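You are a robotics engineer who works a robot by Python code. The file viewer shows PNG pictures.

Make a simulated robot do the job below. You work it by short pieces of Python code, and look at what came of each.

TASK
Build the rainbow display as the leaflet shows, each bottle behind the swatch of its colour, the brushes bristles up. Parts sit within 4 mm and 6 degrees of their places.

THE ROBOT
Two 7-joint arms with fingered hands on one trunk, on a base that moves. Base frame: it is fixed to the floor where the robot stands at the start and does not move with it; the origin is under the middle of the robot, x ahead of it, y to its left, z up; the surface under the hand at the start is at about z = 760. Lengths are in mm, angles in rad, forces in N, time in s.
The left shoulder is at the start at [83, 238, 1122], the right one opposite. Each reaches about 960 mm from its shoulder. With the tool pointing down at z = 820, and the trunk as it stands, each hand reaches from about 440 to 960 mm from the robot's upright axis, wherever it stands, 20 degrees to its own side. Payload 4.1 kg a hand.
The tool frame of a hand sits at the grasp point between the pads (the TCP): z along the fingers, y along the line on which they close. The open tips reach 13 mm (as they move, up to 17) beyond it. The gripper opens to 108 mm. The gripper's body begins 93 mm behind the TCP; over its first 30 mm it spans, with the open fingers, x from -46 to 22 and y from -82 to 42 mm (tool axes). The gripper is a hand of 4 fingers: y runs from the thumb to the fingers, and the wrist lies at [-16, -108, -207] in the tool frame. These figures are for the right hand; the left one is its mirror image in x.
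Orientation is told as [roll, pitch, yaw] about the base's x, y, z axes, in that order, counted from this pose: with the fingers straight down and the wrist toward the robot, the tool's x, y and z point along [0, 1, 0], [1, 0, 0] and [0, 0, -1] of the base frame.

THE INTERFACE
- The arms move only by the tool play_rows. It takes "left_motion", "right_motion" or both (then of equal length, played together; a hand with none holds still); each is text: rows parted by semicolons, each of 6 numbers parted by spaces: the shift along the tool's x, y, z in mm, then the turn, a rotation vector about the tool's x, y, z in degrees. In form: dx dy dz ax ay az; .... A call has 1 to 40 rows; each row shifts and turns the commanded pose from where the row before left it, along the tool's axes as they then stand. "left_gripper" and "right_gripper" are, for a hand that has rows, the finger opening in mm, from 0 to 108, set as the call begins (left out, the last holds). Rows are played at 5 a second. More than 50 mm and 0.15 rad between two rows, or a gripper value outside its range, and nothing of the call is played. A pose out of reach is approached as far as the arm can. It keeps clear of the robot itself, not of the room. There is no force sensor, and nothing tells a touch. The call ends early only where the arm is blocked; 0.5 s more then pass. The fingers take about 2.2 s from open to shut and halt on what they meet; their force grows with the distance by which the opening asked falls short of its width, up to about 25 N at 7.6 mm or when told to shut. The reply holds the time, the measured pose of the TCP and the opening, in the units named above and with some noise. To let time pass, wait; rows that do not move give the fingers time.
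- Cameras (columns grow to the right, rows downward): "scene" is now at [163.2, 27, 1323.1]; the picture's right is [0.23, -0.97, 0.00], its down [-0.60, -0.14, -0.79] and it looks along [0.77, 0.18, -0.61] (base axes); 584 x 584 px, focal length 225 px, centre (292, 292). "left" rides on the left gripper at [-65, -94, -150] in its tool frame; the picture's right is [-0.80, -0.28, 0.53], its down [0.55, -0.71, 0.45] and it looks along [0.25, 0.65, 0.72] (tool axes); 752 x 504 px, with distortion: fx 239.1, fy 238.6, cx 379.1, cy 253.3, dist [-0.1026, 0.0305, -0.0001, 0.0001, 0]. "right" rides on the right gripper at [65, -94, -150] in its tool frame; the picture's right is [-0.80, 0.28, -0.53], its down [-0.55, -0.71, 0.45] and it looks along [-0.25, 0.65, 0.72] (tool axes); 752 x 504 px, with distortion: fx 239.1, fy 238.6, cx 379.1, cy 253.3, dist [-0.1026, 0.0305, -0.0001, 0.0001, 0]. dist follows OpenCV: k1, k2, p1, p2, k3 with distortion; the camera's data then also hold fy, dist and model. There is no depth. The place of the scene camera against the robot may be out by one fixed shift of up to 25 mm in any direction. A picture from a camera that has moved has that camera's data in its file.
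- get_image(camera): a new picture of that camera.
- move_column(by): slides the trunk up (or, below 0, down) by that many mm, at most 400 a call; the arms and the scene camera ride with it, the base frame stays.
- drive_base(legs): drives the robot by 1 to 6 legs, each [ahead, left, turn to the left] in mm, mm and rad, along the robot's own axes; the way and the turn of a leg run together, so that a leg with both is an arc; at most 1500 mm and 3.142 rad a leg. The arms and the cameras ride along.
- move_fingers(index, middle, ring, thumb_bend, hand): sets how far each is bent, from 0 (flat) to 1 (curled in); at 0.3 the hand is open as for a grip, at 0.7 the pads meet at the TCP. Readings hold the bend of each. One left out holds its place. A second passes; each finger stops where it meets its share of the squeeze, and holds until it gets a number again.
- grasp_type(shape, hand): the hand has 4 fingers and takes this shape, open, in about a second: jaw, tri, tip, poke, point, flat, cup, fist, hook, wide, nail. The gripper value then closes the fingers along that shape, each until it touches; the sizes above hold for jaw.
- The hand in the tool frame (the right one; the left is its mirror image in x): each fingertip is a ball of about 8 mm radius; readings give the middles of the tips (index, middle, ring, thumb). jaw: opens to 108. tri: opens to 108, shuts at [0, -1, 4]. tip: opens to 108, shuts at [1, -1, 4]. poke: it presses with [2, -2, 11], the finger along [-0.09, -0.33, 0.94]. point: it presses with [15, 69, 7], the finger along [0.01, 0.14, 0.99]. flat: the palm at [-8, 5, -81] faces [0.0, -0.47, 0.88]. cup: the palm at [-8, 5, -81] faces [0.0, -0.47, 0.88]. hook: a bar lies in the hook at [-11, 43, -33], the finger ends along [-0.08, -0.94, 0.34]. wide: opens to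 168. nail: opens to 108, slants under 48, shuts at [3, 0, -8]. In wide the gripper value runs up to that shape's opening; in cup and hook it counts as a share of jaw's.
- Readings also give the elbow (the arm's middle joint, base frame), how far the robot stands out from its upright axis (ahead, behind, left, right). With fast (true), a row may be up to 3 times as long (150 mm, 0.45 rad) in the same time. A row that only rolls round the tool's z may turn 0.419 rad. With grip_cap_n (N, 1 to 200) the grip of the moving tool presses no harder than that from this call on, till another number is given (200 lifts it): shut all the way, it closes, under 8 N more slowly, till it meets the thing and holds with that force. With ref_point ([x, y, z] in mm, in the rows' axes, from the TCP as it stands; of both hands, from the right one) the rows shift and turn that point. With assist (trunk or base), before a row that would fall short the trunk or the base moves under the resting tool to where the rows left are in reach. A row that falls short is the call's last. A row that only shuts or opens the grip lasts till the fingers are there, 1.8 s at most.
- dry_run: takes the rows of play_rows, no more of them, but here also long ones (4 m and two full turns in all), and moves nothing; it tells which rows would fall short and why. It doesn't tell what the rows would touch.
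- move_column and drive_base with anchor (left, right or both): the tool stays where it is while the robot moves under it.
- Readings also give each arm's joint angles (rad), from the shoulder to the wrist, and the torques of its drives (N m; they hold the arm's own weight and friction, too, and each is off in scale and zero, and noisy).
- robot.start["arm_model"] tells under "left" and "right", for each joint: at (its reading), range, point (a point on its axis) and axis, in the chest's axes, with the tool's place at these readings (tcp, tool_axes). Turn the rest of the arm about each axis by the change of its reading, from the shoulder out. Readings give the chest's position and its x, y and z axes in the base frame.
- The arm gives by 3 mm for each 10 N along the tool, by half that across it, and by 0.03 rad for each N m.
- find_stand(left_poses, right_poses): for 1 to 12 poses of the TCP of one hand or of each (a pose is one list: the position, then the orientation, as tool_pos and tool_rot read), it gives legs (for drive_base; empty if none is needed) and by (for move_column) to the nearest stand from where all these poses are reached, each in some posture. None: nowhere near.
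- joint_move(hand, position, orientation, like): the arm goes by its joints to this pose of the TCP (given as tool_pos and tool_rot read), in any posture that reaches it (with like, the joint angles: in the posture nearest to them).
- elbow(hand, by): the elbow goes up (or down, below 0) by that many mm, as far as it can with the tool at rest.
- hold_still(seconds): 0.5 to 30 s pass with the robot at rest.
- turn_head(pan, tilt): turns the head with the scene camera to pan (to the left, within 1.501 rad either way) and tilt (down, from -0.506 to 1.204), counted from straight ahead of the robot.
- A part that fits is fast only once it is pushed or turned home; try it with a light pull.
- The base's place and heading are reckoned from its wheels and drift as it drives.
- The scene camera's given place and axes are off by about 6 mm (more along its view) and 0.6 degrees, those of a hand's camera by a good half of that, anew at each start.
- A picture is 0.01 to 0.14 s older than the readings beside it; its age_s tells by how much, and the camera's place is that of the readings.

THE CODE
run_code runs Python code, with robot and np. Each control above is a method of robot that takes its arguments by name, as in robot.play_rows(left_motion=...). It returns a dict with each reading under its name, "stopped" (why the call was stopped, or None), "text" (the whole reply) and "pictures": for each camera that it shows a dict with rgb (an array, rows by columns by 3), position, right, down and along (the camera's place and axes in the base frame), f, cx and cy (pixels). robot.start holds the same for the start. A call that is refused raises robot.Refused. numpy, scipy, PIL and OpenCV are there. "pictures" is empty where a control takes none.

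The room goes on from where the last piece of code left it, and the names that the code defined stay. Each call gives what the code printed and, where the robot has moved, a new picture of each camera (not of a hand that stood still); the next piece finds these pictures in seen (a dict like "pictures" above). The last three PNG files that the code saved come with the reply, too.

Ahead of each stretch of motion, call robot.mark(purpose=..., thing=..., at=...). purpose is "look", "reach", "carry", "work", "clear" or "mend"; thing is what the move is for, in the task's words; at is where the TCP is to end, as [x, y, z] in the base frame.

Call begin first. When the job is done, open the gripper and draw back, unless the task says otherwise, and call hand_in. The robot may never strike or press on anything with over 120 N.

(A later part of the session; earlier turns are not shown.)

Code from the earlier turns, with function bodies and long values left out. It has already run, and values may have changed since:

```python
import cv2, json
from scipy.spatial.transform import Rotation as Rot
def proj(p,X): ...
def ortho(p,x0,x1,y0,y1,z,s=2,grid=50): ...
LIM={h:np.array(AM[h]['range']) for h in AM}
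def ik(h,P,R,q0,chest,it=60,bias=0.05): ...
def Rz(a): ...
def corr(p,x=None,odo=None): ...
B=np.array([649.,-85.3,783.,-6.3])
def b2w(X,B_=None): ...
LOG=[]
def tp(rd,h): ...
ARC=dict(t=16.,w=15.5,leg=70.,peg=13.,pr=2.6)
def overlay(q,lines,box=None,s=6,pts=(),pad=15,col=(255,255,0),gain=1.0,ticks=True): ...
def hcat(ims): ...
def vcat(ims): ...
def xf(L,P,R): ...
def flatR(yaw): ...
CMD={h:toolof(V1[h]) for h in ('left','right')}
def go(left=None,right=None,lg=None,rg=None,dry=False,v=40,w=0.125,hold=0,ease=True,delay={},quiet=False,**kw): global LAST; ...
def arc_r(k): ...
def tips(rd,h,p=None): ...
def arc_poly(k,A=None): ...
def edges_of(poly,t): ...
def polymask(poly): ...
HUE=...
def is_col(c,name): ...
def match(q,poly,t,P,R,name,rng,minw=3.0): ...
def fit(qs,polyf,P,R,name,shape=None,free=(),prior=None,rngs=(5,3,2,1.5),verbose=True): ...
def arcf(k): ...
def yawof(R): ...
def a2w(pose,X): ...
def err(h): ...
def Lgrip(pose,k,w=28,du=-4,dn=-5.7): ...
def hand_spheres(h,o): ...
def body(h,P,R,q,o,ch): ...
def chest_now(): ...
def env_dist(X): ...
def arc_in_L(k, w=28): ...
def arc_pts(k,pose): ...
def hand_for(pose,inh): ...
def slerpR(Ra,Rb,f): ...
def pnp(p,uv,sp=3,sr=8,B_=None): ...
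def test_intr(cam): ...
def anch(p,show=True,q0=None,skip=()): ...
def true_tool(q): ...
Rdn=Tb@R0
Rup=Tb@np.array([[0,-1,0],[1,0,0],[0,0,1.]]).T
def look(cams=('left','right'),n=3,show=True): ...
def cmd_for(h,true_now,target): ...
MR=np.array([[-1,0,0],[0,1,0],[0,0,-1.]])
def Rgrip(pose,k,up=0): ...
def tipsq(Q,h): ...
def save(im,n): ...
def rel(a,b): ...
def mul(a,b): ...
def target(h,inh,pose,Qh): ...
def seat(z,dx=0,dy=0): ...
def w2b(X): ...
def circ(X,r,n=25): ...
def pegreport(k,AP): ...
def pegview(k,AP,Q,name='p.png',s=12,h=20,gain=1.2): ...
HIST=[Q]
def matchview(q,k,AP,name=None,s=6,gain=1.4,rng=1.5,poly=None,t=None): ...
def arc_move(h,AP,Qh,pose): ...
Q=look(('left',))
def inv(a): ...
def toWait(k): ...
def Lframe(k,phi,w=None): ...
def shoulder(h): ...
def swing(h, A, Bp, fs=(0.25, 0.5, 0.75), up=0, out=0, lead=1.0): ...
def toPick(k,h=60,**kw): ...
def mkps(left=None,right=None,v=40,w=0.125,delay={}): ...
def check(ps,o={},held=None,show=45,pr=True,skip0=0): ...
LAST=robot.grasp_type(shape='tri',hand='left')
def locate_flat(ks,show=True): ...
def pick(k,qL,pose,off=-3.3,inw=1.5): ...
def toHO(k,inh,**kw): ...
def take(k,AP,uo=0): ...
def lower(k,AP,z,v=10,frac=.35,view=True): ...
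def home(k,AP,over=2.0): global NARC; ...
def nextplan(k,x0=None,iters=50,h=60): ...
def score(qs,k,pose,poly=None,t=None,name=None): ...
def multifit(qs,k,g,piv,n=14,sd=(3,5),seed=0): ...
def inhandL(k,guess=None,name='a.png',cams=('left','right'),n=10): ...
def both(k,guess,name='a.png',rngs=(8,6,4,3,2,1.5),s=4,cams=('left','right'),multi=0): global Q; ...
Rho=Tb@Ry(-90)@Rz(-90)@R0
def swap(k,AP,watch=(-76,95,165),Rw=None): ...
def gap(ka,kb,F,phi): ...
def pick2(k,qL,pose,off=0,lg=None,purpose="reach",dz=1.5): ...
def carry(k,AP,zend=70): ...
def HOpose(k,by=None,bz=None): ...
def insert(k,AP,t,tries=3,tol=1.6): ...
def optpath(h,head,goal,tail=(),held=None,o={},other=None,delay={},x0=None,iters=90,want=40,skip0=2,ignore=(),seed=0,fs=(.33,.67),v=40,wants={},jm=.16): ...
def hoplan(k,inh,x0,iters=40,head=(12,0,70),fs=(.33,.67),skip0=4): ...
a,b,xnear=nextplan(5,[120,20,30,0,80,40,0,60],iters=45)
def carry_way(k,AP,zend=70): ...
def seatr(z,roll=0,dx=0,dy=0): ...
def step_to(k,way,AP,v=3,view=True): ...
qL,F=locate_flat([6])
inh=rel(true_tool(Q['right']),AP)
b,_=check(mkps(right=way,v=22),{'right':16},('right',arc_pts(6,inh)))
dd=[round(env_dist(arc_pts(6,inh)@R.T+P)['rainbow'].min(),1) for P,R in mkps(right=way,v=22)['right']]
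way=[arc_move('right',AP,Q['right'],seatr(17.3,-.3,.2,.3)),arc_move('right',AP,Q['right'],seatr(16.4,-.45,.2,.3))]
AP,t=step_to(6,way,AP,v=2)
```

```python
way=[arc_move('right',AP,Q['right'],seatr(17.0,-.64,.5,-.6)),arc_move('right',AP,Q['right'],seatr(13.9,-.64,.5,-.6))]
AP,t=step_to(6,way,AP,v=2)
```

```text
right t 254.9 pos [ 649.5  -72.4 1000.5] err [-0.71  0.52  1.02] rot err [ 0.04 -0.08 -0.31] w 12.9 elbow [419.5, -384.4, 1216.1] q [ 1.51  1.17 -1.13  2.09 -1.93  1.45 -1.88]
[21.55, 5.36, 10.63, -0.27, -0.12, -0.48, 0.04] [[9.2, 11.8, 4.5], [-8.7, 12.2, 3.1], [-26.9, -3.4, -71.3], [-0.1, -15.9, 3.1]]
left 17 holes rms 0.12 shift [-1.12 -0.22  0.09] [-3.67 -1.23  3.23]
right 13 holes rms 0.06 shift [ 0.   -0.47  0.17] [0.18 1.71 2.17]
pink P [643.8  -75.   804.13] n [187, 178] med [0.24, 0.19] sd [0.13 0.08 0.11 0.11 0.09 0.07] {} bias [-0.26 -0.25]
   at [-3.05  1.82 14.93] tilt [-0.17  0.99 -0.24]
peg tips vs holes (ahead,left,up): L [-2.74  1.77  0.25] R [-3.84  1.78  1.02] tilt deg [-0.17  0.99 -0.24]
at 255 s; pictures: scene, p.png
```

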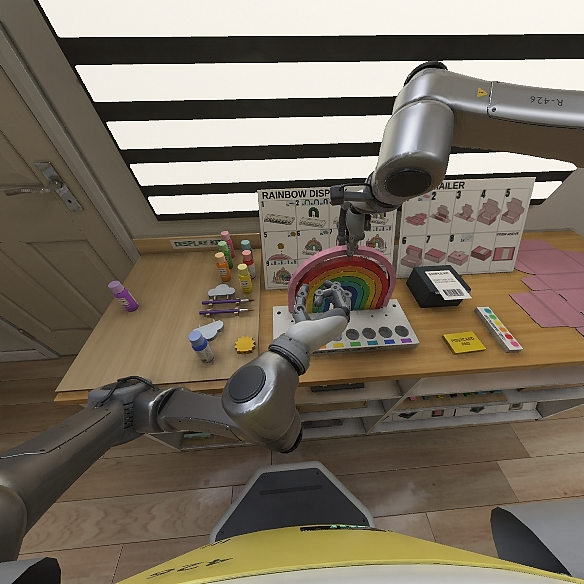

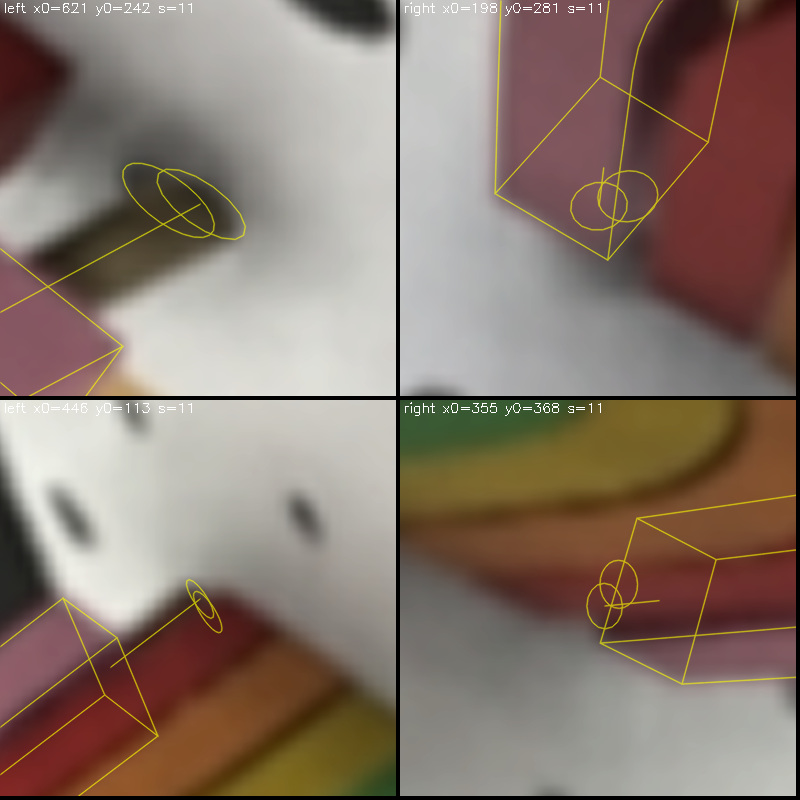

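```python
def nudge(h,ds):
    P,R=CMD[h]; return [(P+Rz(B[3])@np.array(d,float),R) for d in ds]
AP,t=step_to(6,nudge('right',[(2,-1.4,.8),(3.4,-1.5,0),(3.7,-1.5,-2)]),AP,v=1.6)
```

```text
right t 257.0 pos [653.2 -75.6 999.6] err [-0.51 -0.77  2.12] rot err [-0.07 -0.01 -0.14] w 13.7 elbow [422.1, -384.9, 1212.3] q [ 1.5   1.17 -1.13  2.09 -1.94  1.44 -1.89]
[19.79, 6.87, 9.1, -0.39, -0.06, 0.18, -0.08] [[9.2, 11.8, 4.5], [-10.2, 12.2, 3.0], [-26.9, -3.4, -71.3], [-0.9, -15.6, 2.2]]
left 17 holes rms 0.11 shift [-1.17 -0.29  0.19] [-3.74 -0.94  3.36]
right 14 holes rms 0.06 shift [ 0.26 -0.65 -0.07] [1.64 1.3  2.  ]
pink P [646.12 -77.88 802.67] n [184, 174] med [0.22, 0.21] sd [0.14 0.09 0.11 0.11 0.09 0.07] {} bias [-0.15 -0.31]
   at [-0.41 -0.77 13.47] tilt [-0.53  0.99 -0.63]
peg tips vs holes (ahead,left,up): L [ 0.78 -0.91 -2.05] R [-2.09 -0.89  0.4 ] tilt deg [-0.53  0.99 -0.63]
at 257 s; pictures: scene, p.png
```

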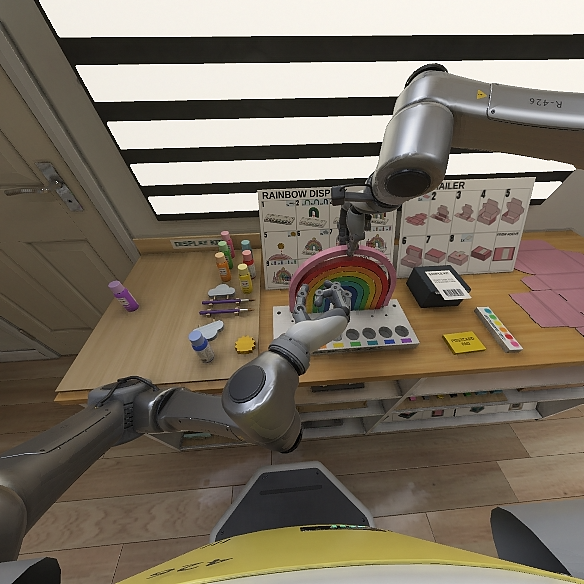

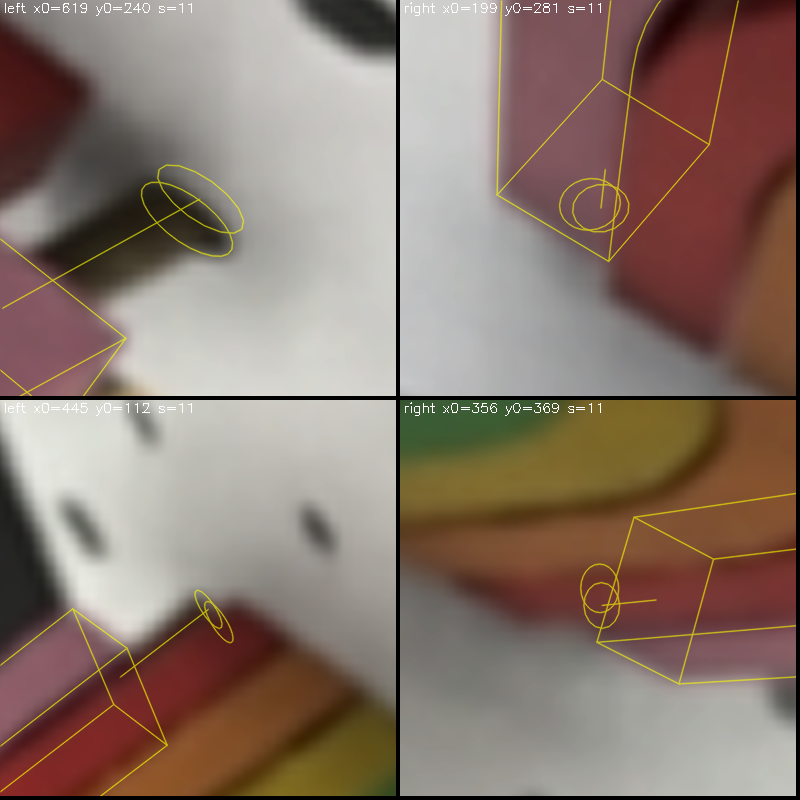

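```python
def about(pose,c,rv,d=(0,0,0)):
    Rb=Rz(B[3]); dR=Rot.from_rotvec(Rb@np.radians(rv)).as_matrix(); return c+dR@(pose[0]-c)+Rb@np.array(d,float),dR@pose[1]
c=a2w(AP,[-arc_r(6),0,-14.3]); print(w2b(c))
way=[about(CMD['right'],c,(-.4,0,.3),(0,.5,.8)),about(CMD['right'],c,(-.4,0,.75),(-.2,.6,.5)),about(CMD['right'],c,(0,0,.8),(-.2,.4,-2))]
AP,t=step_to(6,way,AP,v=1.6)
```

```text
[  0.78 130.29  -2.05]
right t 258.9 pos [653.4 -74.2 994.6] err [-1.93  0.32 -0.88] rot err [0.23 0.14 0.1 ] w 13.7 elbow [419.2, -386.1, 1211.2] q [ 1.49  1.17 -1.13  2.08 -1.94  1.43 -1.91]
[21.95, 5.69, 10.73, -0.76, -0.09, -0.55, 0.1] [[9.2, 11.8, 4.5], [-10.2, 12.2, 3.0], [-26.9, -3.4, -71.3], [-0.9, -15.6, 2.2]]
left 17 holes rms 0.11 shift [-1.14 -0.3   0.19] [-3.66 -1.06  3.24]
right 13 holes rms 0.04 shift [ 0.63 -0.6  -0.95] [1.64 0.22 0.91]
pink P [647.14 -77.86 799.11] n [178, 171] med [0.2, 0.23] sd [0.14 0.08 0.11 0.12 0.09 0.07] {} bias [-0.17 -0.27]
   at [ 0.61 -0.63  9.91] tilt [-0.55  1.24 -0.01]
peg tips vs holes (ahead,left,up): L [ 0.29 -0.78 -5.66] R [ 0.29 -0.77 -3.12] tilt deg [-0.55  1.24 -0.01]
at 259 s; pictures: scene, right, p.png
```

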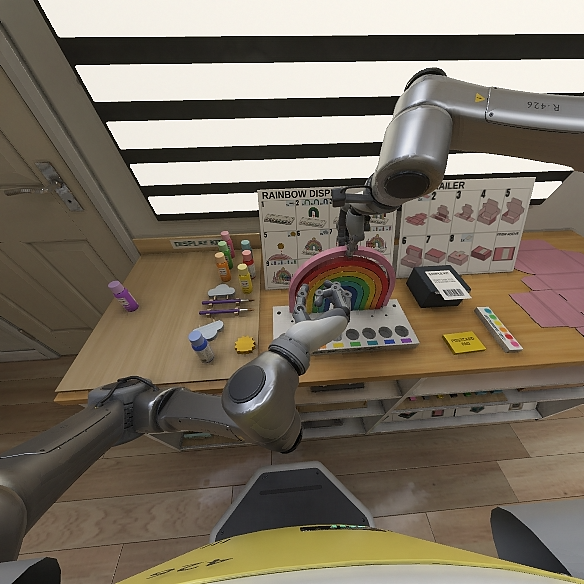

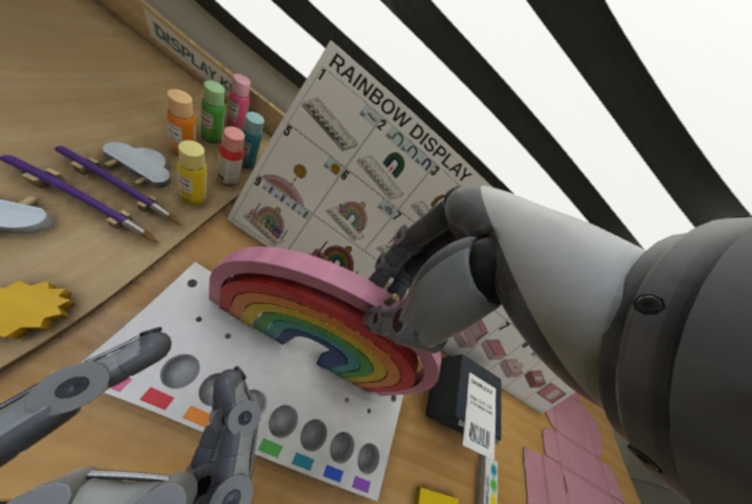

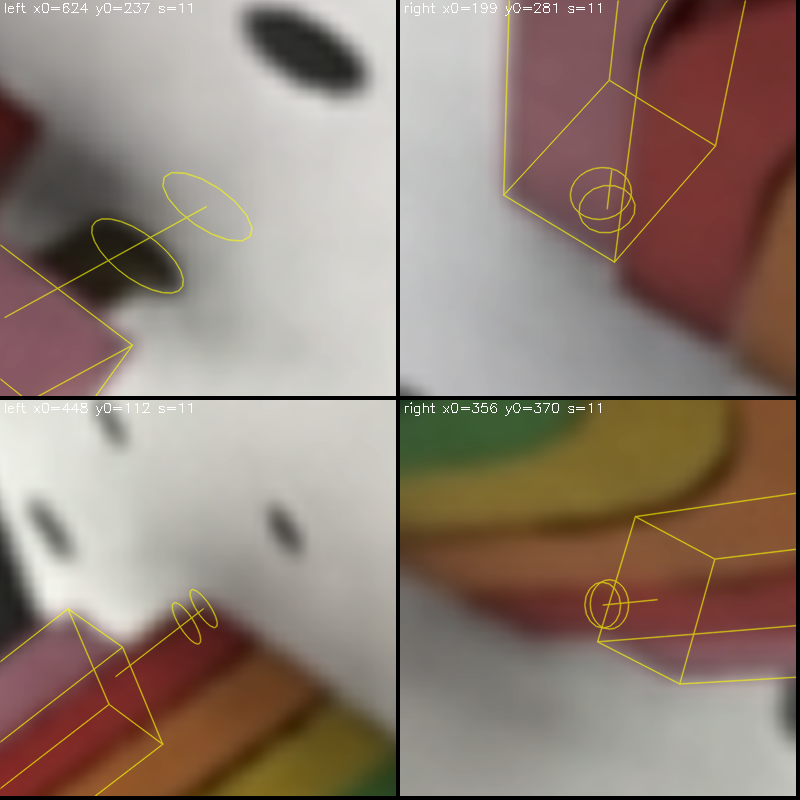

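```python
way=[arc_move('right',AP,Q['right'],seatr(6,0,.3,-.3)),arc_move('right',AP,Q['right'],seatr(-1.4,0,.3,-.3))]
r=go(right=way,v=3,ease=False); print(r['right_joint torques'])
AP=both(6,seat(.5),None,rngs=(4,3,2,1.5)); t=pegreport(6,AP)
if max(t[0][2],t[1][2])<-ARC['peg']+1.5:
    robot.mark(purpose="clear",thing="pink arc",at=(CMD['right'][0]+[0,0,40]).tolist())
    go(right=[],rg=32,quiet=True); NARC=7
    AP=both(6,AP,rngs=(3,2,1.5)); pegreport(6,AP)
```

```text
right t 260.4 pos [649.9 -74.6 986. ] err [-0.72  0.95  1.7 ] rot err [ 0.11 -0.02 -0.07] w 14.2 elbow [415.2, -392.6, 1205.8] q [ 1.47  1.18 -1.13  2.12 -1.98  1.41 -1.88]
[18.58, 5.5, 8.3, -0.25, 0.25, -0.25, -0.18]
left 16 holes rms 0.11 shift [-1.16 -0.25  0.19] [-3.53 -1.28  3.19]
right 13 holes rms 0.07 shift [ 1.27 -1.11 -0.74] [1.74 1.27 0.39]
pink P [646.62 -78.03 789.98] n [201, 164] med [0.23, 0.16] sd [0.14 0.1  0.12 0.15 0.1  0.06] {} bias [-0.15 -0.18]
   at [ 0.11 -0.86  0.79] tilt [-0.15 -0.12  0.14]
peg tips vs holes (ahead,left,up): L [ -0.19  -0.9  -13.87] R [  0.46  -0.9  -13.16] tilt deg [-0.15 -0.12  0.14]
left 16 holes rms 0.11 shift [-1.09 -0.25  0.21] [-3.48 -0.87  3.07]
right 13 holes rms 0.07 shift [-0.42  0.22  0.12] [-0.33  0.17  2.5 ]
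pink P [646.59 -78.05 790.  ] n [203, 165] med [0.21, 0.17] sd [0.13 0.09 0.1  0.15 0.09 0.06] {} bias [-0.15 -0.16]
   at [ 0.08 -0.89  0.8 ] tilt [-0.17 -0.31  0.13]
peg tips vs holes (ahead,left,up): L [ -0.15  -0.93 -13.88] R [  0.46  -0.93 -13.12] tilt deg [-0.17 -0.31  0.13]
at 262 s; pictures: scene, right, a.png
```

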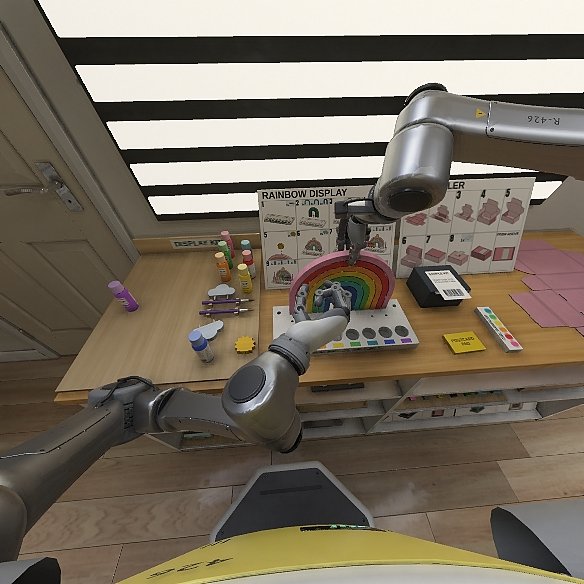

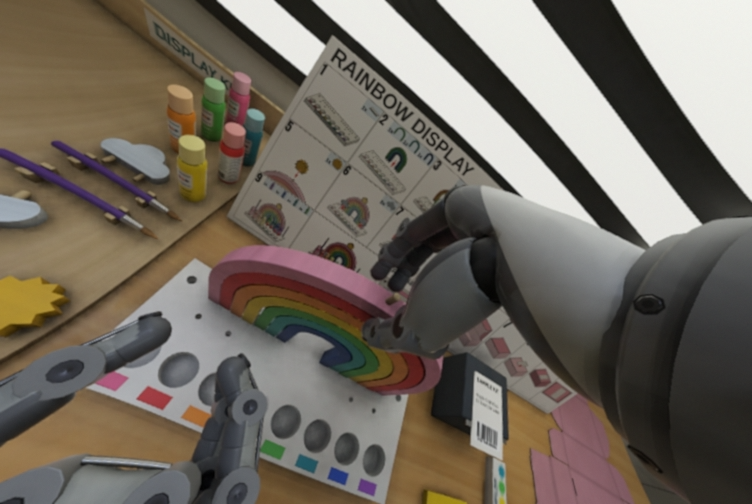

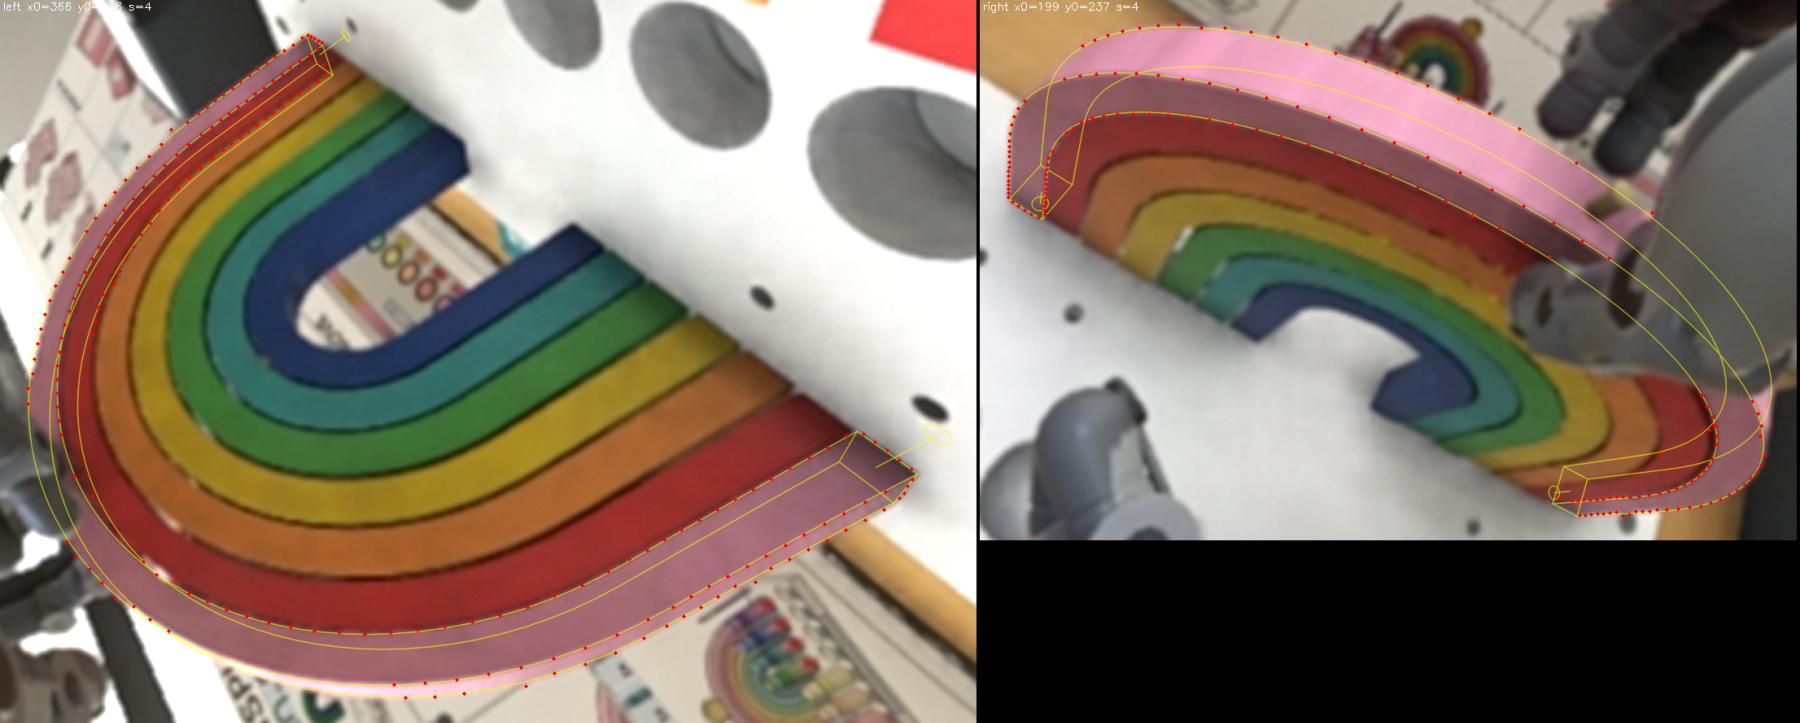

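```python
PINK=AP
print(HUE, ARC)
views=[]
for i,H in enumerate(HIST):
    for c,q in H.items():
        if 'uv' not in q: continue
        X=np.array([587,189,785.]); d=X-q['position']; 
        if d@q['along']/np.linalg.norm(d)<.45: continue
        u=proj(q,X)
        if 25<u[0]<727 and 25<u[1]<480: views.append((i,c,round(np.linalg.norm(d)),u.round().tolist(),q['position'].round().tolist()))
print(len(HIST)); 
for v in views[::3]: print(v)
```

```text
{'navy': (222, 16, 0.3), 'teal': (172, 28, 0.2), 'green': (115, 25, 0.3), 'yellow': (46, 11, 0.5), 'orange': (25, 10, 0.52), 'red': (356, 12, 0.5), 'pink': (346, 20, 0.15), 'cloud': (212, 40, 0.04), 'sun': (46, 9, 0.65)} {'t': 17.2, 'w': 14.2, 'leg': 61.5, 'peg': 14.3, 'pr': 3.0}
67
(0, 'scene', 605, [245.0, 343.0], [267.0, 125.0, 1294.0])
(10, 'right', 383, [193.0, 350.0], [538.0, 153.0, 1163.0])
(19, 'right', 392, [198.0, 338.0], [540.0, 170.0, 1174.0])
(28, 'right', 426, [209.0, 347.0], [547.0, 150.0, 1207.0])
(37, 'right', 447, [212.0, 339.0], [547.0, 159.0, 1229.0])
(45, 'right', 520, [216.0, 360.0], [539.0, 165.0, 1303.0])
(56, 'right', 546, [217.0, 363.0], [540.0, 167.0, 1329.0])
(59, 'right', 470, [73.0, 315.0], [552.0, -1.0, 1213.0])
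at 262 s; pictures: none, as the robot has not moved
```

```python
def sees(q,X,m=25):
    X=np.array(X,float); d=X-q['position']
    if d@q['along']/np.linalg.norm(d)<.45: return None
    u=proj(q,X); H,W=q['rgb'].shape[:2]
    return np.linalg.norm(d) if m<u[0]<W-m and m<u[1]<H-m else None
ALL=[(f'H{i}{c[0]}',q) for i,H in enumerate(HIST) for c,q in H.items()]
for nm in ('V0','V1','V2','V5','FP'):
    v=globals().get(nm); print(nm,type(v),list(v.keys())[:8] if isinstance(v,dict) else len(v))
for X in ([587,189,785],[797,253,785],[648,287,785]):
    L=sorted([(round(sees(q,X)),n,proj(q,np.array(X,float)).round().tolist(),q['position'].round().tolist()) for n,q in ALL if sees(q,X)])
    print(X,L[:12])
```

```text
V0 <class 'dict'> ['scene', 'left', 'right']
V1 <class 'dict'> ['scene', 'left', 'right']
V2 <class 'dict'> ['scene', 'left', 'right']
V5 <class 'dict'> ['scene', 'left', 'right']
FP <class 'dict'> ['capO', 'capG', 'pnR', 'pnL', 'poR', 'ppR', 'cA0', 'cA1']
[587, 189, 785] [(383, 'H10r', [193.0, 350.0], [538.0, 153.0, 1163.0]), (383, 'H9r', [192.0, 350.0], [539.0, 152.0, 1163.0]), (392, 'H18r', [198.0, 338.0], [540.0, 170.0, 1174.0]), (392, 'H19r', [198.0, 338.0], [540.0, 170.0, 1174.0]), (413, 'H60r', [39.0, 303.0], [556.0, -1.0, 1151.0]), (422, 'H29r', [30.0, 330.0], [561.0, -1.0, 1161.0]), (425, 'H27r', [209.0, 348.0], [548.0, 151.0, 1207.0]), (426, 'H28r', [209.0, 347.0], [547.0, 150.0, 1207.0]), (436, 'H39r', [33.0, 344.0], [560.0, 1.0, 1177.0]), (438, 'H8r', [199.0, 350.0], [542.0, 144.0, 1218.0]), (447, 'H37r', [212.0, 339.0], [547.0, 159.0, 1229.0]), (447, 'H38r', [212.0, 339.0], [548.0, 159.0, 1229.0])]
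[797, 253, 785] [(425, 'H3r', [106.0, 87.0], [558.0, 5.0, 1034.0]), (425, 'H4r', [107.0, 87.0], [558.0, 5.0, 1035.0]), (425, 'H6r', [105.0, 86.0], [557.0, 4.0, 1032.0]), (427, 'H5r', [106.0, 88.0], [558.0, 4.0, 1037.0]), (427, 'H7r', [107.0, 88.0], [558.0, 4.0, 1036.0]), (433, 'H2r', [109.0, 97.0], [558.0, 4.0, 1046.0]), (435, 'H1r', [113.0, 102.0], [557.0, 6.0, 1051.0]), (437, 'H16r', [132.0, 102.0], [554.0, 2.0, 1048.0]), (438, 'H15r', [133.0, 105.0], [554.0, 3.0, 1050.0]), (442, 'H0r', [125.0, 105.0], [558.0, 1.0, 1057.0]), (442, 'H12r', [108.0, 110.0], [557.0, 10.0, 1065.0]), (445, 'H14r', [135.0, 112.0], [554.0, 2.0, 1061.0])]
[648, 287, 785] [(416, 'H10r', [144.0, 277.0], [538.0, 153.0, 1163.0]), (417, 'H9r', [142.0, 276.0], [539.0, 152.0, 1163.0]), (420, 'H18r', [155.0, 264.0], [540.0, 170.0, 1174.0]), (420, 'H19r', [155.0, 264.0], [540.0, 170.0, 1174.0]), (454, 'H27r', [167.0, 282.0], [548.0, 151.0, 1207.0]), (455, 'H28r', [167.0, 282.0], [547.0, 150.0, 1207.0]), (468, 'H8r', [156.0, 286.0], [542.0, 144.0, 1218.0]), (473, 'H37r', [173.0, 276.0], [547.0, 159.0, 1229.0]), (473, 'H38r', [173.0, 276.0], [548.0, 159.0, 1229.0]), (481, 'H17r', [165.0, 295.0], [543.0, 155.0, 1235.0]), (492, 'H46r', [176.0, 284.0], [537.0, 168.0, 1249.0]), (492, 'H47r', [176.0, 284.0], [537.0, 169.0, 1249.0])]
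at 262 s; pictures: none, as the robot has not moved
```

```python
D=dict(ALL)
for nm in ('V0','V1','V2','V5'):
    for c,p in globals()[nm].items():
        try: D[nm+c[0]]=corr(p)
        except Exception as e: print(nm,c,e)
D['qL']=qL
for X in ([587,189,785],[797,253,785],[648,287,785]):
    print([(n,round(sees(q,X)),q['position'].round().tolist()) for n,q in D.items() if n[0]!='H' and sees(q,X)])
def lab(im,t): im=np.ascontiguousarray(im); cv2.putText(im,t,(3,im.shape[0]-5),0,.5,(255,255,255),1); return im
names=[n for n in D if n[0]!='H' and sees(D[n],[587,189,785]) and D[n]['cam']!='scene']+['H10r','H18r','H60r']
ims=[lab(ortho(D[n],547,627,149,229,784.5,5,20),n) for n in names]
save(vcat([hcat(ims[i:i+4]) for i in range(0,len(ims),4)]),'a.png')
```

```text
[('V0s', 695, [159.0, 28.0, 1308.0]), ('V0l', 498, [432.0, 322.0, 1239.0]), ('V0r', 476, [465.0, 30.0, 1217.0]), ('V1s', 603, [268.0, 128.0, 1293.0]), ('V1l', 511, [584.0, 420.0, 1241.0]), ('V1r', 437, [583.0, 126.0, 1217.0]), ('V2s', 602, [269.0, 127.0, 1293.0]), ('V2l', 441, [798.0, 516.0, 993.0]), ('V2r', 437, [583.0, 126.0, 1217.0]), ('V5s', 604, [268.0, 126.0, 1294.0]), ('V5r', 432, [562.0, 122.0, 1211.0])]
[('V0s', 855, [159.0, 28.0, 1308.0]), ('V0l', 587, [432.0, 322.0, 1239.0]), ('V0r', 589, [465.0, 30.0, 1217.0]), ('V1s', 744, [268.0, 128.0, 1293.0]), ('V1l', 530, [584.0, 420.0, 1241.0]), ('V1r', 499, [583.0, 126.0, 1217.0]), ('V2s', 743, [269.0, 127.0, 1293.0]), ('V2l', 335, [798.0, 516.0, 993.0]), ('V2r', 499, [583.0, 126.0, 1217.0]), ('V5s', 745, [268.0, 126.0, 1294.0]), ('V5r', 504, [562.0, 122.0, 1211.0]), ('qL', 249, [859.0, 369.0, 996.0])]
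[('V0s', 762, [159.0, 28.0, 1308.0]), ('V0l', 504, [432.0, 322.0, 1239.0]), ('V0r', 535, [465.0, 30.0, 1217.0]), ('V1s', 654, [268.0, 128.0, 1293.0]), ('V1l', 479, [584.0, 420.0, 1241.0]), ('V1r', 466, [583.0, 126.0, 1217.0]), ('V2s', 654, [269.0, 127.0, 1293.0]), ('V2l', 344, [798.0, 516.0, 993.0]), ('V2r', 466, [583.0, 126.0, 1217.0]), ('V5s', 655, [268.0, 126.0, 1294.0]), ('V5r', 465, [562.0, 122.0, 1211.0])]
at 262 s; pictures: a.png
```

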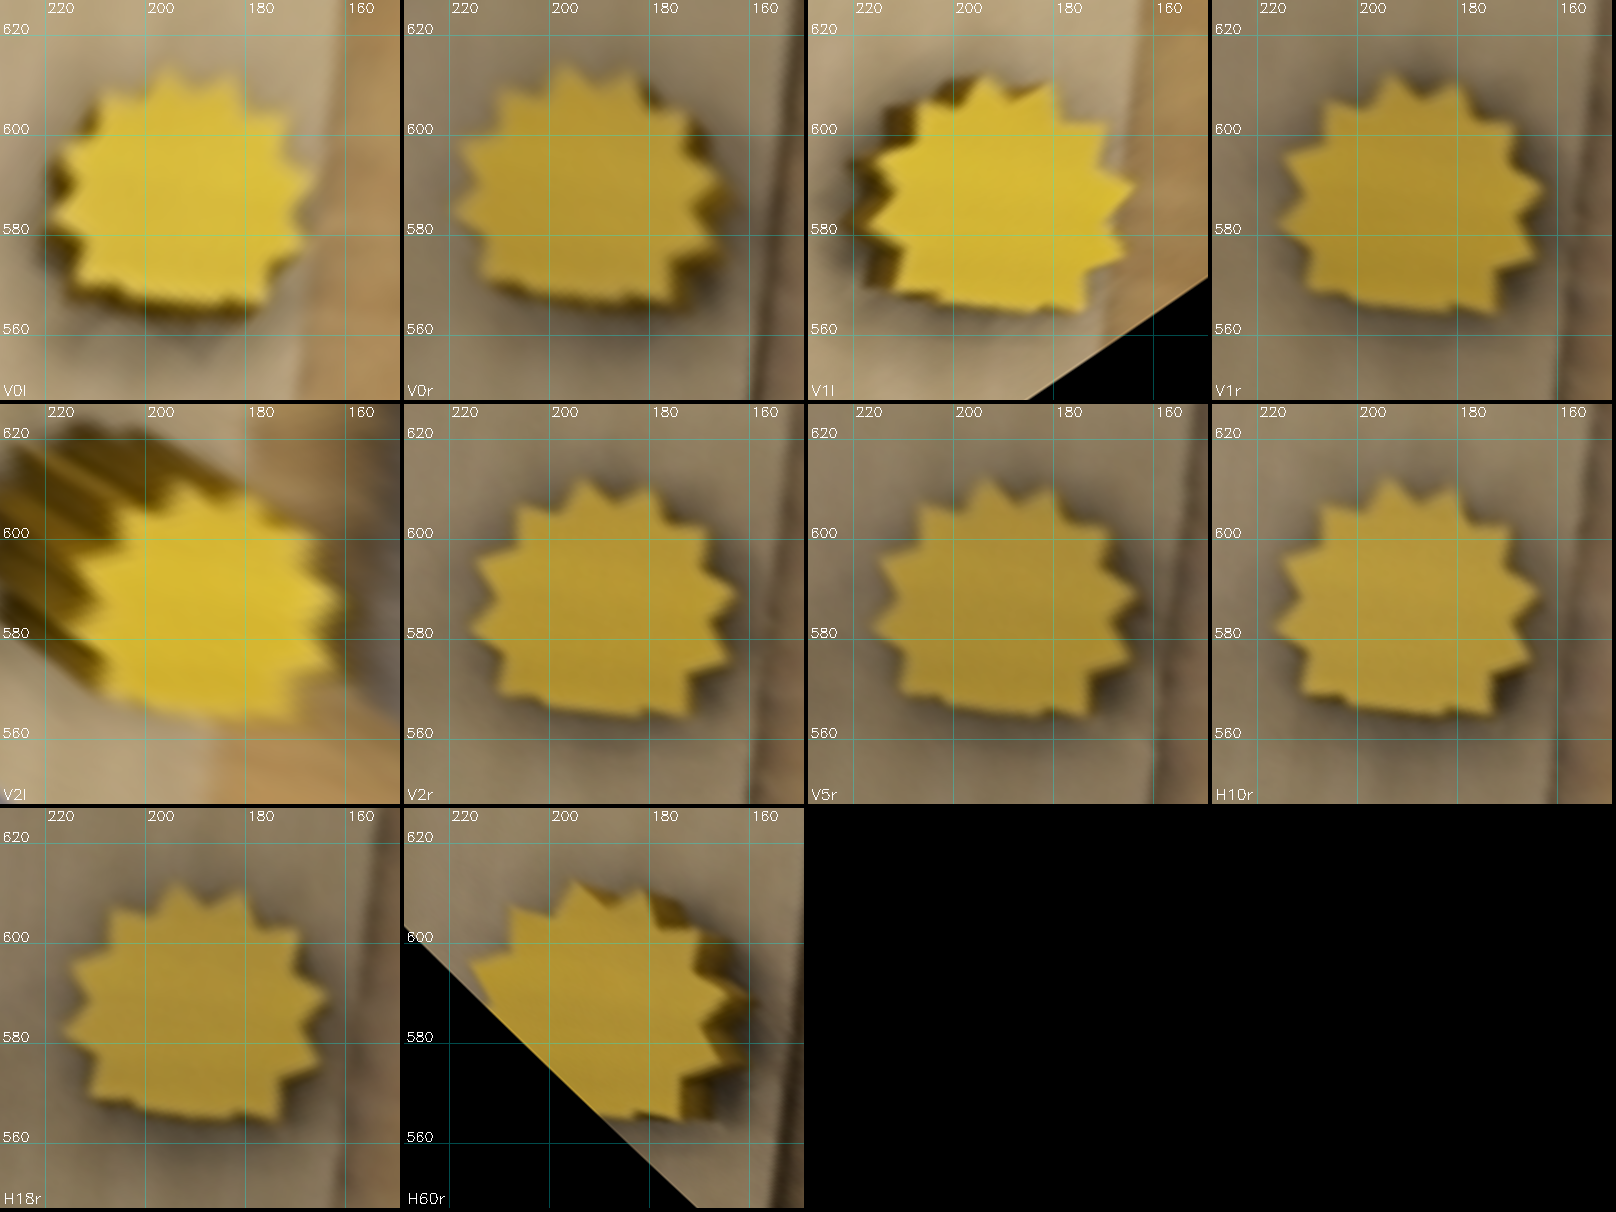

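```python
def densify(P,n):
    out=[]
    for a,b,m in zip(P,np.roll(P,-1,0),n): out+=[a+(b-a)*i/m for i in range(m)]
    return np.array(out)
def sun_corners(A):
    pts=[]
    for i in range(21):   # from valley at -60 deg round to valley at 240 deg
        an=np.radians(-60+15*i); rr=A['r'] if i%2==0 else A['R']; pts.append([rr*np.cos(an),A['h']+rr*np.sin(an)])
    pts=np.array(pts); x=pts[0,0]-1.0
    return np.vstack([[[x,0]],pts,[[-x,0]]])
def sun_poly(A): return densify(sun_corners(A),[1]+[3]*20+[1,8])
SUN=dict(t=16.,R=27.,r=21.5,h=20.)
def prism_lines(poly,t):
    L=[np.c_[np.r_[poly[:,0],poly[0,0]],np.full(len(poly)+1,s*t/2),np.r_[poly[:,1],poly[0,1]]] for s in (-1,1)]; return L
P0=np.array([566,193.2,776.5]); R0s=flatR(-7)
qs=[D[n] for n in ('H10r','H18r','H60r','H27r','H29r','V1l','V1r')]
Ps,Rs,SUN=fit(qs,sun_poly,P0,R0s,'sun',shape=SUN,free=('R','r','h','t'),prior=[10,10,5,.02,.02,10],rngs=(2,1.5,1,1))
print(yawof(Rs),SUN)
save(hcat([overlay(q,xf(prism_lines(sun_poly(SUN),SUN['t']),Ps,Rs),s=8,pad=6) for q in (qs[0],qs[2],qs[5])]),'a.png')
# peg on the pink arc
X=a2w(PINK,[0,0,61.5+arc_r(6)+7.1]); print(w2b(X))
ln=lambda p,L:[np.array([a2w(p,[0,0,61.5+arc_r(6)+7.1+d]) for d in (0,L)]),circ(a2w(p,[0,0,61.5+arc_r(6)+7.1+L]),2.5)]
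c=proj(Q['right'],X)
im1=overlay(Q['right'],ln(PINK,10),box=(int(c[0]-22),int(c[1]-22),int(c[0]+22),int(c[1]+22)),s=14,gain=1.5)
c=proj(Q['left'],X)
im2=overlay(Q['left'],ln(PINK,10),box=(int(c[0]-22),int(c[1]-22),int(c[0]+22),int(c[1]+22)),s=14,gain=1.5)
save(hcat([im1,im2]),'p.png')
```

```text
sun P [565.9  192.95 776.74] n [27, 37, 75, 32, 69, 78, 45] med [0.26, 0.35, 0.17, 0.28, 0.16, 0.19, 0.28] sd [0. 0. 0. 0. 0. 0.] {'R': 26.73, 'r': 21.16, 'h': 20.06, 't': 15.97} bias [0. 0. 0. 0. 0. 0. 0.]
-6.9053497264438235 {'t': 15.969018191301545, 'R': 26.725135791346325, 'r': 21.16278104509457, 'h': 20.059556807339323}
[ -1.02  -0.31 200.6 ]
at 262 s; pictures: a.png, p.png
```

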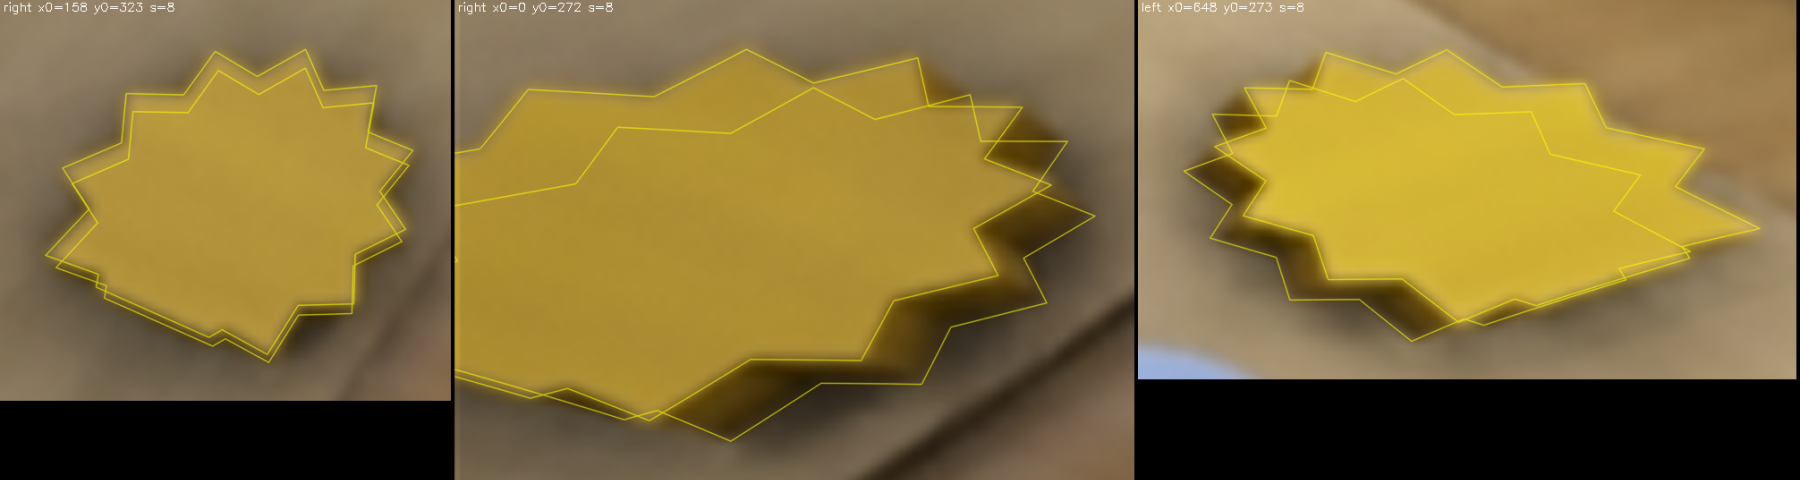

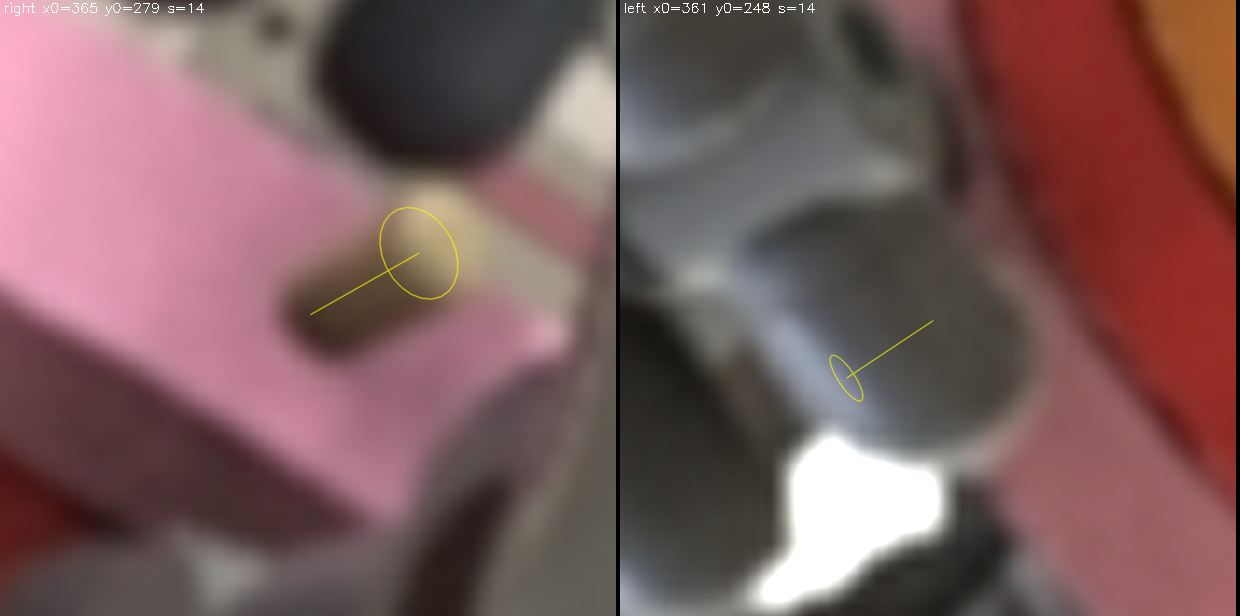

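```python
SUNP=(Ps,flatR(yawof(Rs)))
print(Rho.round(2),Rup.round(2),Rdn.round(2),MR)
SG=(np.array([0,-5.5,SUN['h']]),np.array([[0,0,1],[1,0,0],[0,1,0]]).T.astype(float))   # hand in the sun's frame
print(Lframe(1,0,48))
Gs=mul(SUNP,SG); print(Gs[0],Gs[1].round(2))
APEX=a2w(PINK,[0,0,61.5+arc_r(6)+7.1])
def sunseat(z,dx=0,dy=0): return APEX+Rz(B[3])@[dx,dy,z],Rup
Pl=mul(sunseat(0),SG); print(Pl[0],Pl[1].round(2))
ch=chest_now()
for nm,G,o in (('pick',Gs,64),('place',Pl,48)):
    q,ep,er=ik('left',G[0],G[1],np.array(LAST['left_joint angles']),ch,300,0.01); X,r_=body('left',G[0],G[1],q,o,ch)
    print(nm,q.round(2),round(ep,2),'elbow',X[32].round(),{k:(round((d-r_).min()),int((d-r_).argmin())) for k,d in env_dist(X).items() if (d-r_).min()<50})
print(LIM['left'].T)
```

```text
[[ 0.   -0.12  0.99]
 [ 0.   -0.99 -0.12]
 [ 1.    0.   -0.  ]] [[-0.12  0.99  0.  ]
 [-0.99 -0.12  0.  ]
 [ 0.    0.    1.  ]] [[ 0.12  0.99  0.  ]
 [ 0.99 -0.12  0.  ]
 [ 0.    0.   -1.  ]] [[-1.  0.  0.]
 [ 0.  1.  0.]
 [ 0.  0. -1.]]
(array([50.2, -7.5, 48. ]), array([[-0.,  1.,  0.],
       [ 0.,  0.,  1.],
       [ 1.,  0.,  0.]]))
[585.81 190.54 782.24] [[ 0.99 -0.12  0.  ]
 [-0.12 -0.99  0.  ]
 [ 0.    0.   -1.  ]]
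[ 640.11  -76.71 1009.86] [[ 0.   -0.12  0.99]
 [ 0.   -0.99 -0.12]
 [ 1.    0.    0.  ]]
pick [ 0.53  0.75 -0.67  2.28  1.26 -1.36 -0.34] 0.0 elbow [450. 580. 889.] {'blue': (15, 18), 'table': (1, 0), 'base': (17, 11)}
place [ 0.82  0.18 -1.21  2.06 -0.51 -1.18 -0.4 ] 0.0 elbow [510. 342. 865.] {'blue': (7, 32), 'table': (32, 32), 'rainbow': (8, 0)}
[[-1.15 -0.4  -2.57  0.03 -2.86 -2.01 -3.  ]
 [ 2.97  2.57  2.57  2.51  2.86  2.01  3.  ]]
at 262 s; pictures: none, as the robot has not moved
```

```python
def endgrip(alpha,w,n,sgn=1):
    # hand frame in a flat part's frame: pinch along u, leaning alpha toward the part's top
    a=np.radians(alpha); z=np.array([0,np.cos(a),-np.sin(a)]); y=np.array([sgn,0,0.]); return np.array([0,n,w],float),np.array([np.cross(y,z),y,z]).T
def posecheck(h,G,o,q0=None,ch=None,lim=50,bias=0.01):
    ch=chest_now() if ch is None else ch
    q,ep,er=ik(h,G[0],G[1],np.array(LAST[h+'_joint angles']) if q0 is None else q0,ch,300,bias); X,r_=body(h,G[0],G[1],q,o,ch)
    print('  q',q.round(2),'ep',round(ep,1),'elbow',X[32].round(),{k:(round((d-r_).min()),int((d-r_).argmin())) for k,d in env_dist(X).items() if (d-r_).min()<lim}); return q
print(chest_now())
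for al in (0,12,20):
    g=endgrip(al,SUN['h'],-5.5); print(al)
    q=posecheck('left',mul(SUNP,g),64); posecheck('left',mul(sunseat(0),g),48,q)
    for dz in (80,):
        c=chest_now(); c2=(c[0]+[0,0,dz],c[1]); q=posecheck('left',mul(SUNP,g),64,ch=c2); posecheck('left',mul(sunseat(0),g),48,q,ch=c2)
```

```text
(array([ 121.4,  148. , 1117.9]), array([[ 0.99,  0.11,  0.  ],
       [-0.11,  0.99, -0.  ],
       [-0.  ,  0.  ,  1.  ]]))
0
  q [ 0.53  0.75 -0.67  2.28  1.26 -1.36 -0.34] ep 0.0 elbow [450. 580. 889.] {'blue': (15, 18), 'table': (1, 0), 'base': (17, 11)}
  q [ 0.87  0.21 -1.25  2.06 -0.51 -1.2  -0.33] ep 0.0 elbow [526. 347. 882.] {'blue': (0, 32), 'table': (49, 32), 'rainbow': (8, 0)}
  q [ 0.56  0.83 -0.93  2.16  1.18 -1.09 -0.41] ep 0.0 elbow [450. 597. 984.] {'blue': (15, 18), 'table': (1, 0), 'base': (17, 11)}
  q [ 0.68  0.2  -1.27  1.93 -0.7  -1.01 -0.29] ep 0.0 elbow [472. 366. 908.] {'blue': (42, 31), 'rainbow': (8, 0)}
12
  q [ 0.55  0.66 -0.57  2.13  1.44 -1.53 -0.34] ep 0.0 elbow [459. 551. 874.] {'blue': (23, 18), 'table': (-5, 10), 'base': (16, 11)}
  q [ 0.95  0.2  -1.2   2.13 -0.24 -1.34 -0.29] ep 0.0 elbow [544. 336. 908.] {'blue': (-8, 32), 'rainbow': (7, 0)}
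  q [ 0.57  0.74 -0.81  2.02  1.41 -1.26 -0.45] ep 0.0 elbow [458. 571. 969.] {'blue': (23, 18), 'table': (-5, 10), 'base': (16, 11)}
  q [ 0.77  0.2  -1.26  2.02 -0.42 -1.17 -0.28] ep 0.0 elbow [499. 357. 932.] {'blue': (43, 32), 'rainbow': (7, 0)}
20
  q [ 0.56  0.6  -0.52  2.03  1.53 -1.63 -0.32] ep 0.0 elbow [465. 531. 866.] {'blue': (28, 16), 'table': (-8, 10), 'base': (16, 11)}
  q [ 1.    0.2  -1.15  2.16 -0.07 -1.42 -0.26] ep 0.0 elbow [554. 329. 924.] {'blue': (-3, 32), 'rainbow': (7, 0)}
  q [ 0.58  0.68 -0.75  1.92  1.52 -1.38 -0.46] ep 0.0 elbow [464. 552. 959.] {'blue': (28, 16), 'table': (-8, 10), 'base': (16, 11)}
  q [ 0.83  0.2  -1.23  2.07 -0.24 -1.26 -0.25] ep 0.0 elbow [515. 351. 949.] {'blue': (42, 32), 'rainbow': (7, 0)}
at 262 s; pictures: none, as the robot has not moved
```

```python
robot.mark(purpose="clear",thing="pink arc",at=(CMD['right'][0]+[0,0,100]).tolist())
before={h:tp(LAST,h)[0] for h in CMD}
r=robot.move_column(by=100); LAST=r; LOG.append(r); print(r['stopped'],r['t'],r['chest position'])
for h in CMD:
    print(h,tp(r,h)[0]-before[h],r[h+'_elbow']); CMD[h]=(CMD[h][0]+[0,0,100],CMD[h][1])
SG=endgrip(12,SUN['h'],-5.5); Gs=mul(SUNP,SG)
WR=(b2w([5,-125,262]),Rdn)
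a,b,x=optpath('left',[],(Gs[0]+[0,0,110]+Rz(B[3])@[0,-5,0],Gs[1]),[(Gs[0]+[0,0,55],Gs[1])],o={'left':64,'right':32},other=[WR],iters=40,x0=[0,30,20,0,0,30,30,0],wants={'left-blue':25})
```

```text
None 263.6 [123.9, 148.2, 1216.7]
left [ 0.  -0.4 97.7] [462.8, 427.7, 922.6]
right [ -0.1  -0.2 100. ] [415.6, -389.6, 1305.9]
x [8.0, 15.0, -0.0, 3.0, 5.0, 6.0, -1.0, -6.0] cost 235.4
18 clear: {'left-blue': (27, 17, 17)} {'left': (0.02, 'j', 4, 'row', 3), 'right': (0.4, 'j', 4, 'row', 9)} {'left': [0.5, 0.64, -0.62, 2.08, 1.37, -1.48, -0.41], 'right': [1.34, 1.5, -1.21, 2.09, -1.93, 1.12, -2.11]}
18 rows: every row is in reach
at 264 s; pictures: scene, right, left
```

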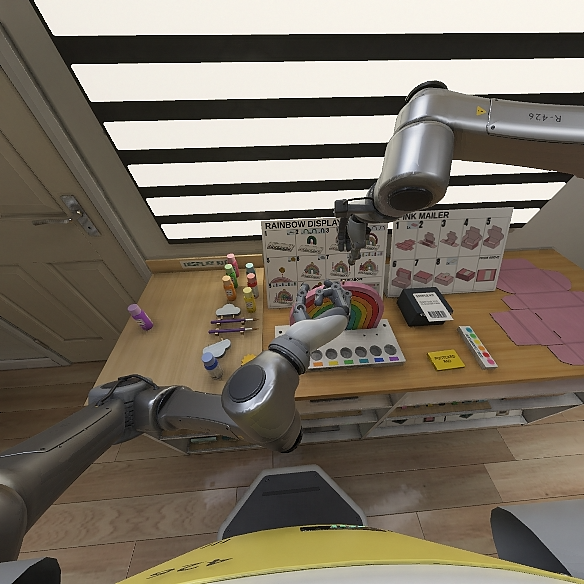

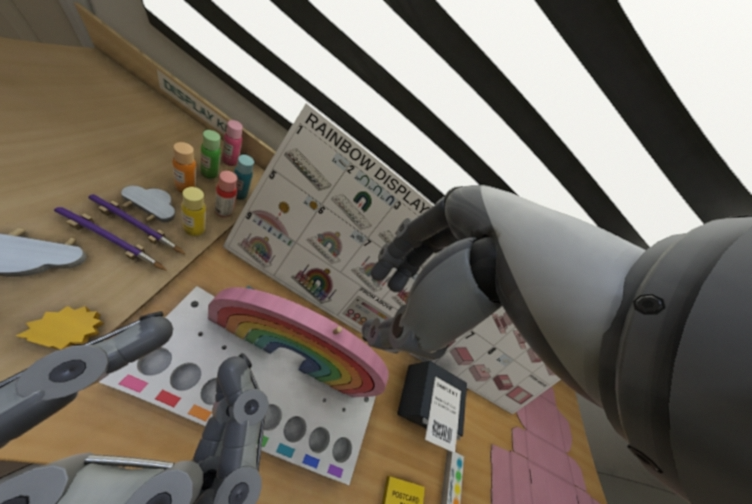

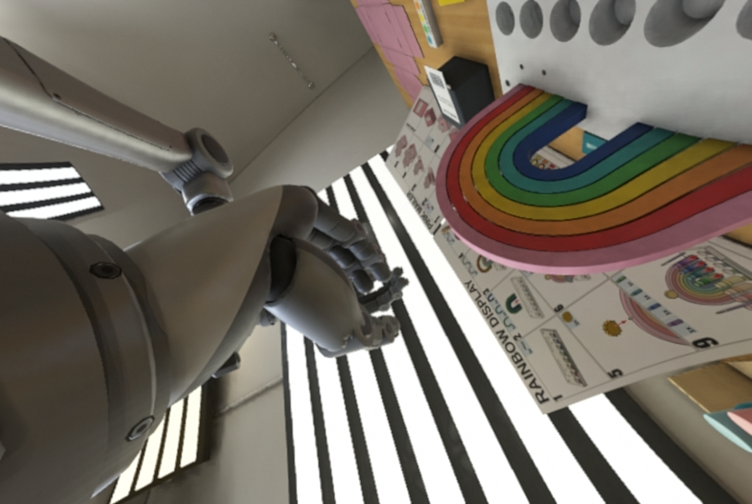

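```python
AP=both(6,PINK,None,rngs=(3,2,1.5)); PINK=AP
APEX=a2w(PINK,[0,0,61.5+arc_r(6)+7.1]); print(w2b(APEX))
ims=[]
for c_ in ('left','right'):
    c=proj(Q[c_],APEX+[0,0,5]); ims.append(overlay(Q[c_],[np.array([APEX,APEX+[0,0,12]]),circ(APEX+[0,0,12],2.5),circ(APEX,2.5)],box=(int(c[0]-18),int(c[1]-18),int(c[0]+18),int(c[1]+18)),s=16,gain=1.3))
save(hcat(ims),'p.png')
print(xnear.round())
best=None
for x0 in ([60,0,-30,-20,60,0,20,0],[40,30,-60,-40,80,30,0,-20],[90,40,0,0,80,20,30,0]):
    a,b,x=optpath('left',[],(Gs[0]+[0,0,110]+Rz(B[3])@[0,-5,0],Gs[1]),[(Gs[0]+[0,0,55],Gs[1])],o={'left':64,'right':32},other=[WR],iters=50,x0=x0,wants={'left-blue':25})
    cand=globals().setdefault('CANDS',[]); cand.append((a,b,x))
```

```text
Traceback (most recent call last):
  File "code31", line 2, in look
    def look(cams=('left','right'),n=3,show=True): return {c:anch(snap(c,n),show) for c in cams}
                                                             ~~~~^^^^^^^^^^^^^^^^
  File "code29", line 16, in anch
    uv=find_holes(p,q,skip=skip)
  File "code11", line 25, in find_holes
    for k,X in base_pts(G).items():
               ~~~~~~~~^^^
  File "code11", line 16, in base_pts
    d['br'+n]=(0,s*G[2],0); d['c0'+n]=(G[3],s*G[4],0); d['c1'+n]=(G[3],s*(G[4]+G[5]),0)
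                   ~^^^
IndexError: tuple index out of range
at 264 s; pictures: none, as the robot has not moved
```

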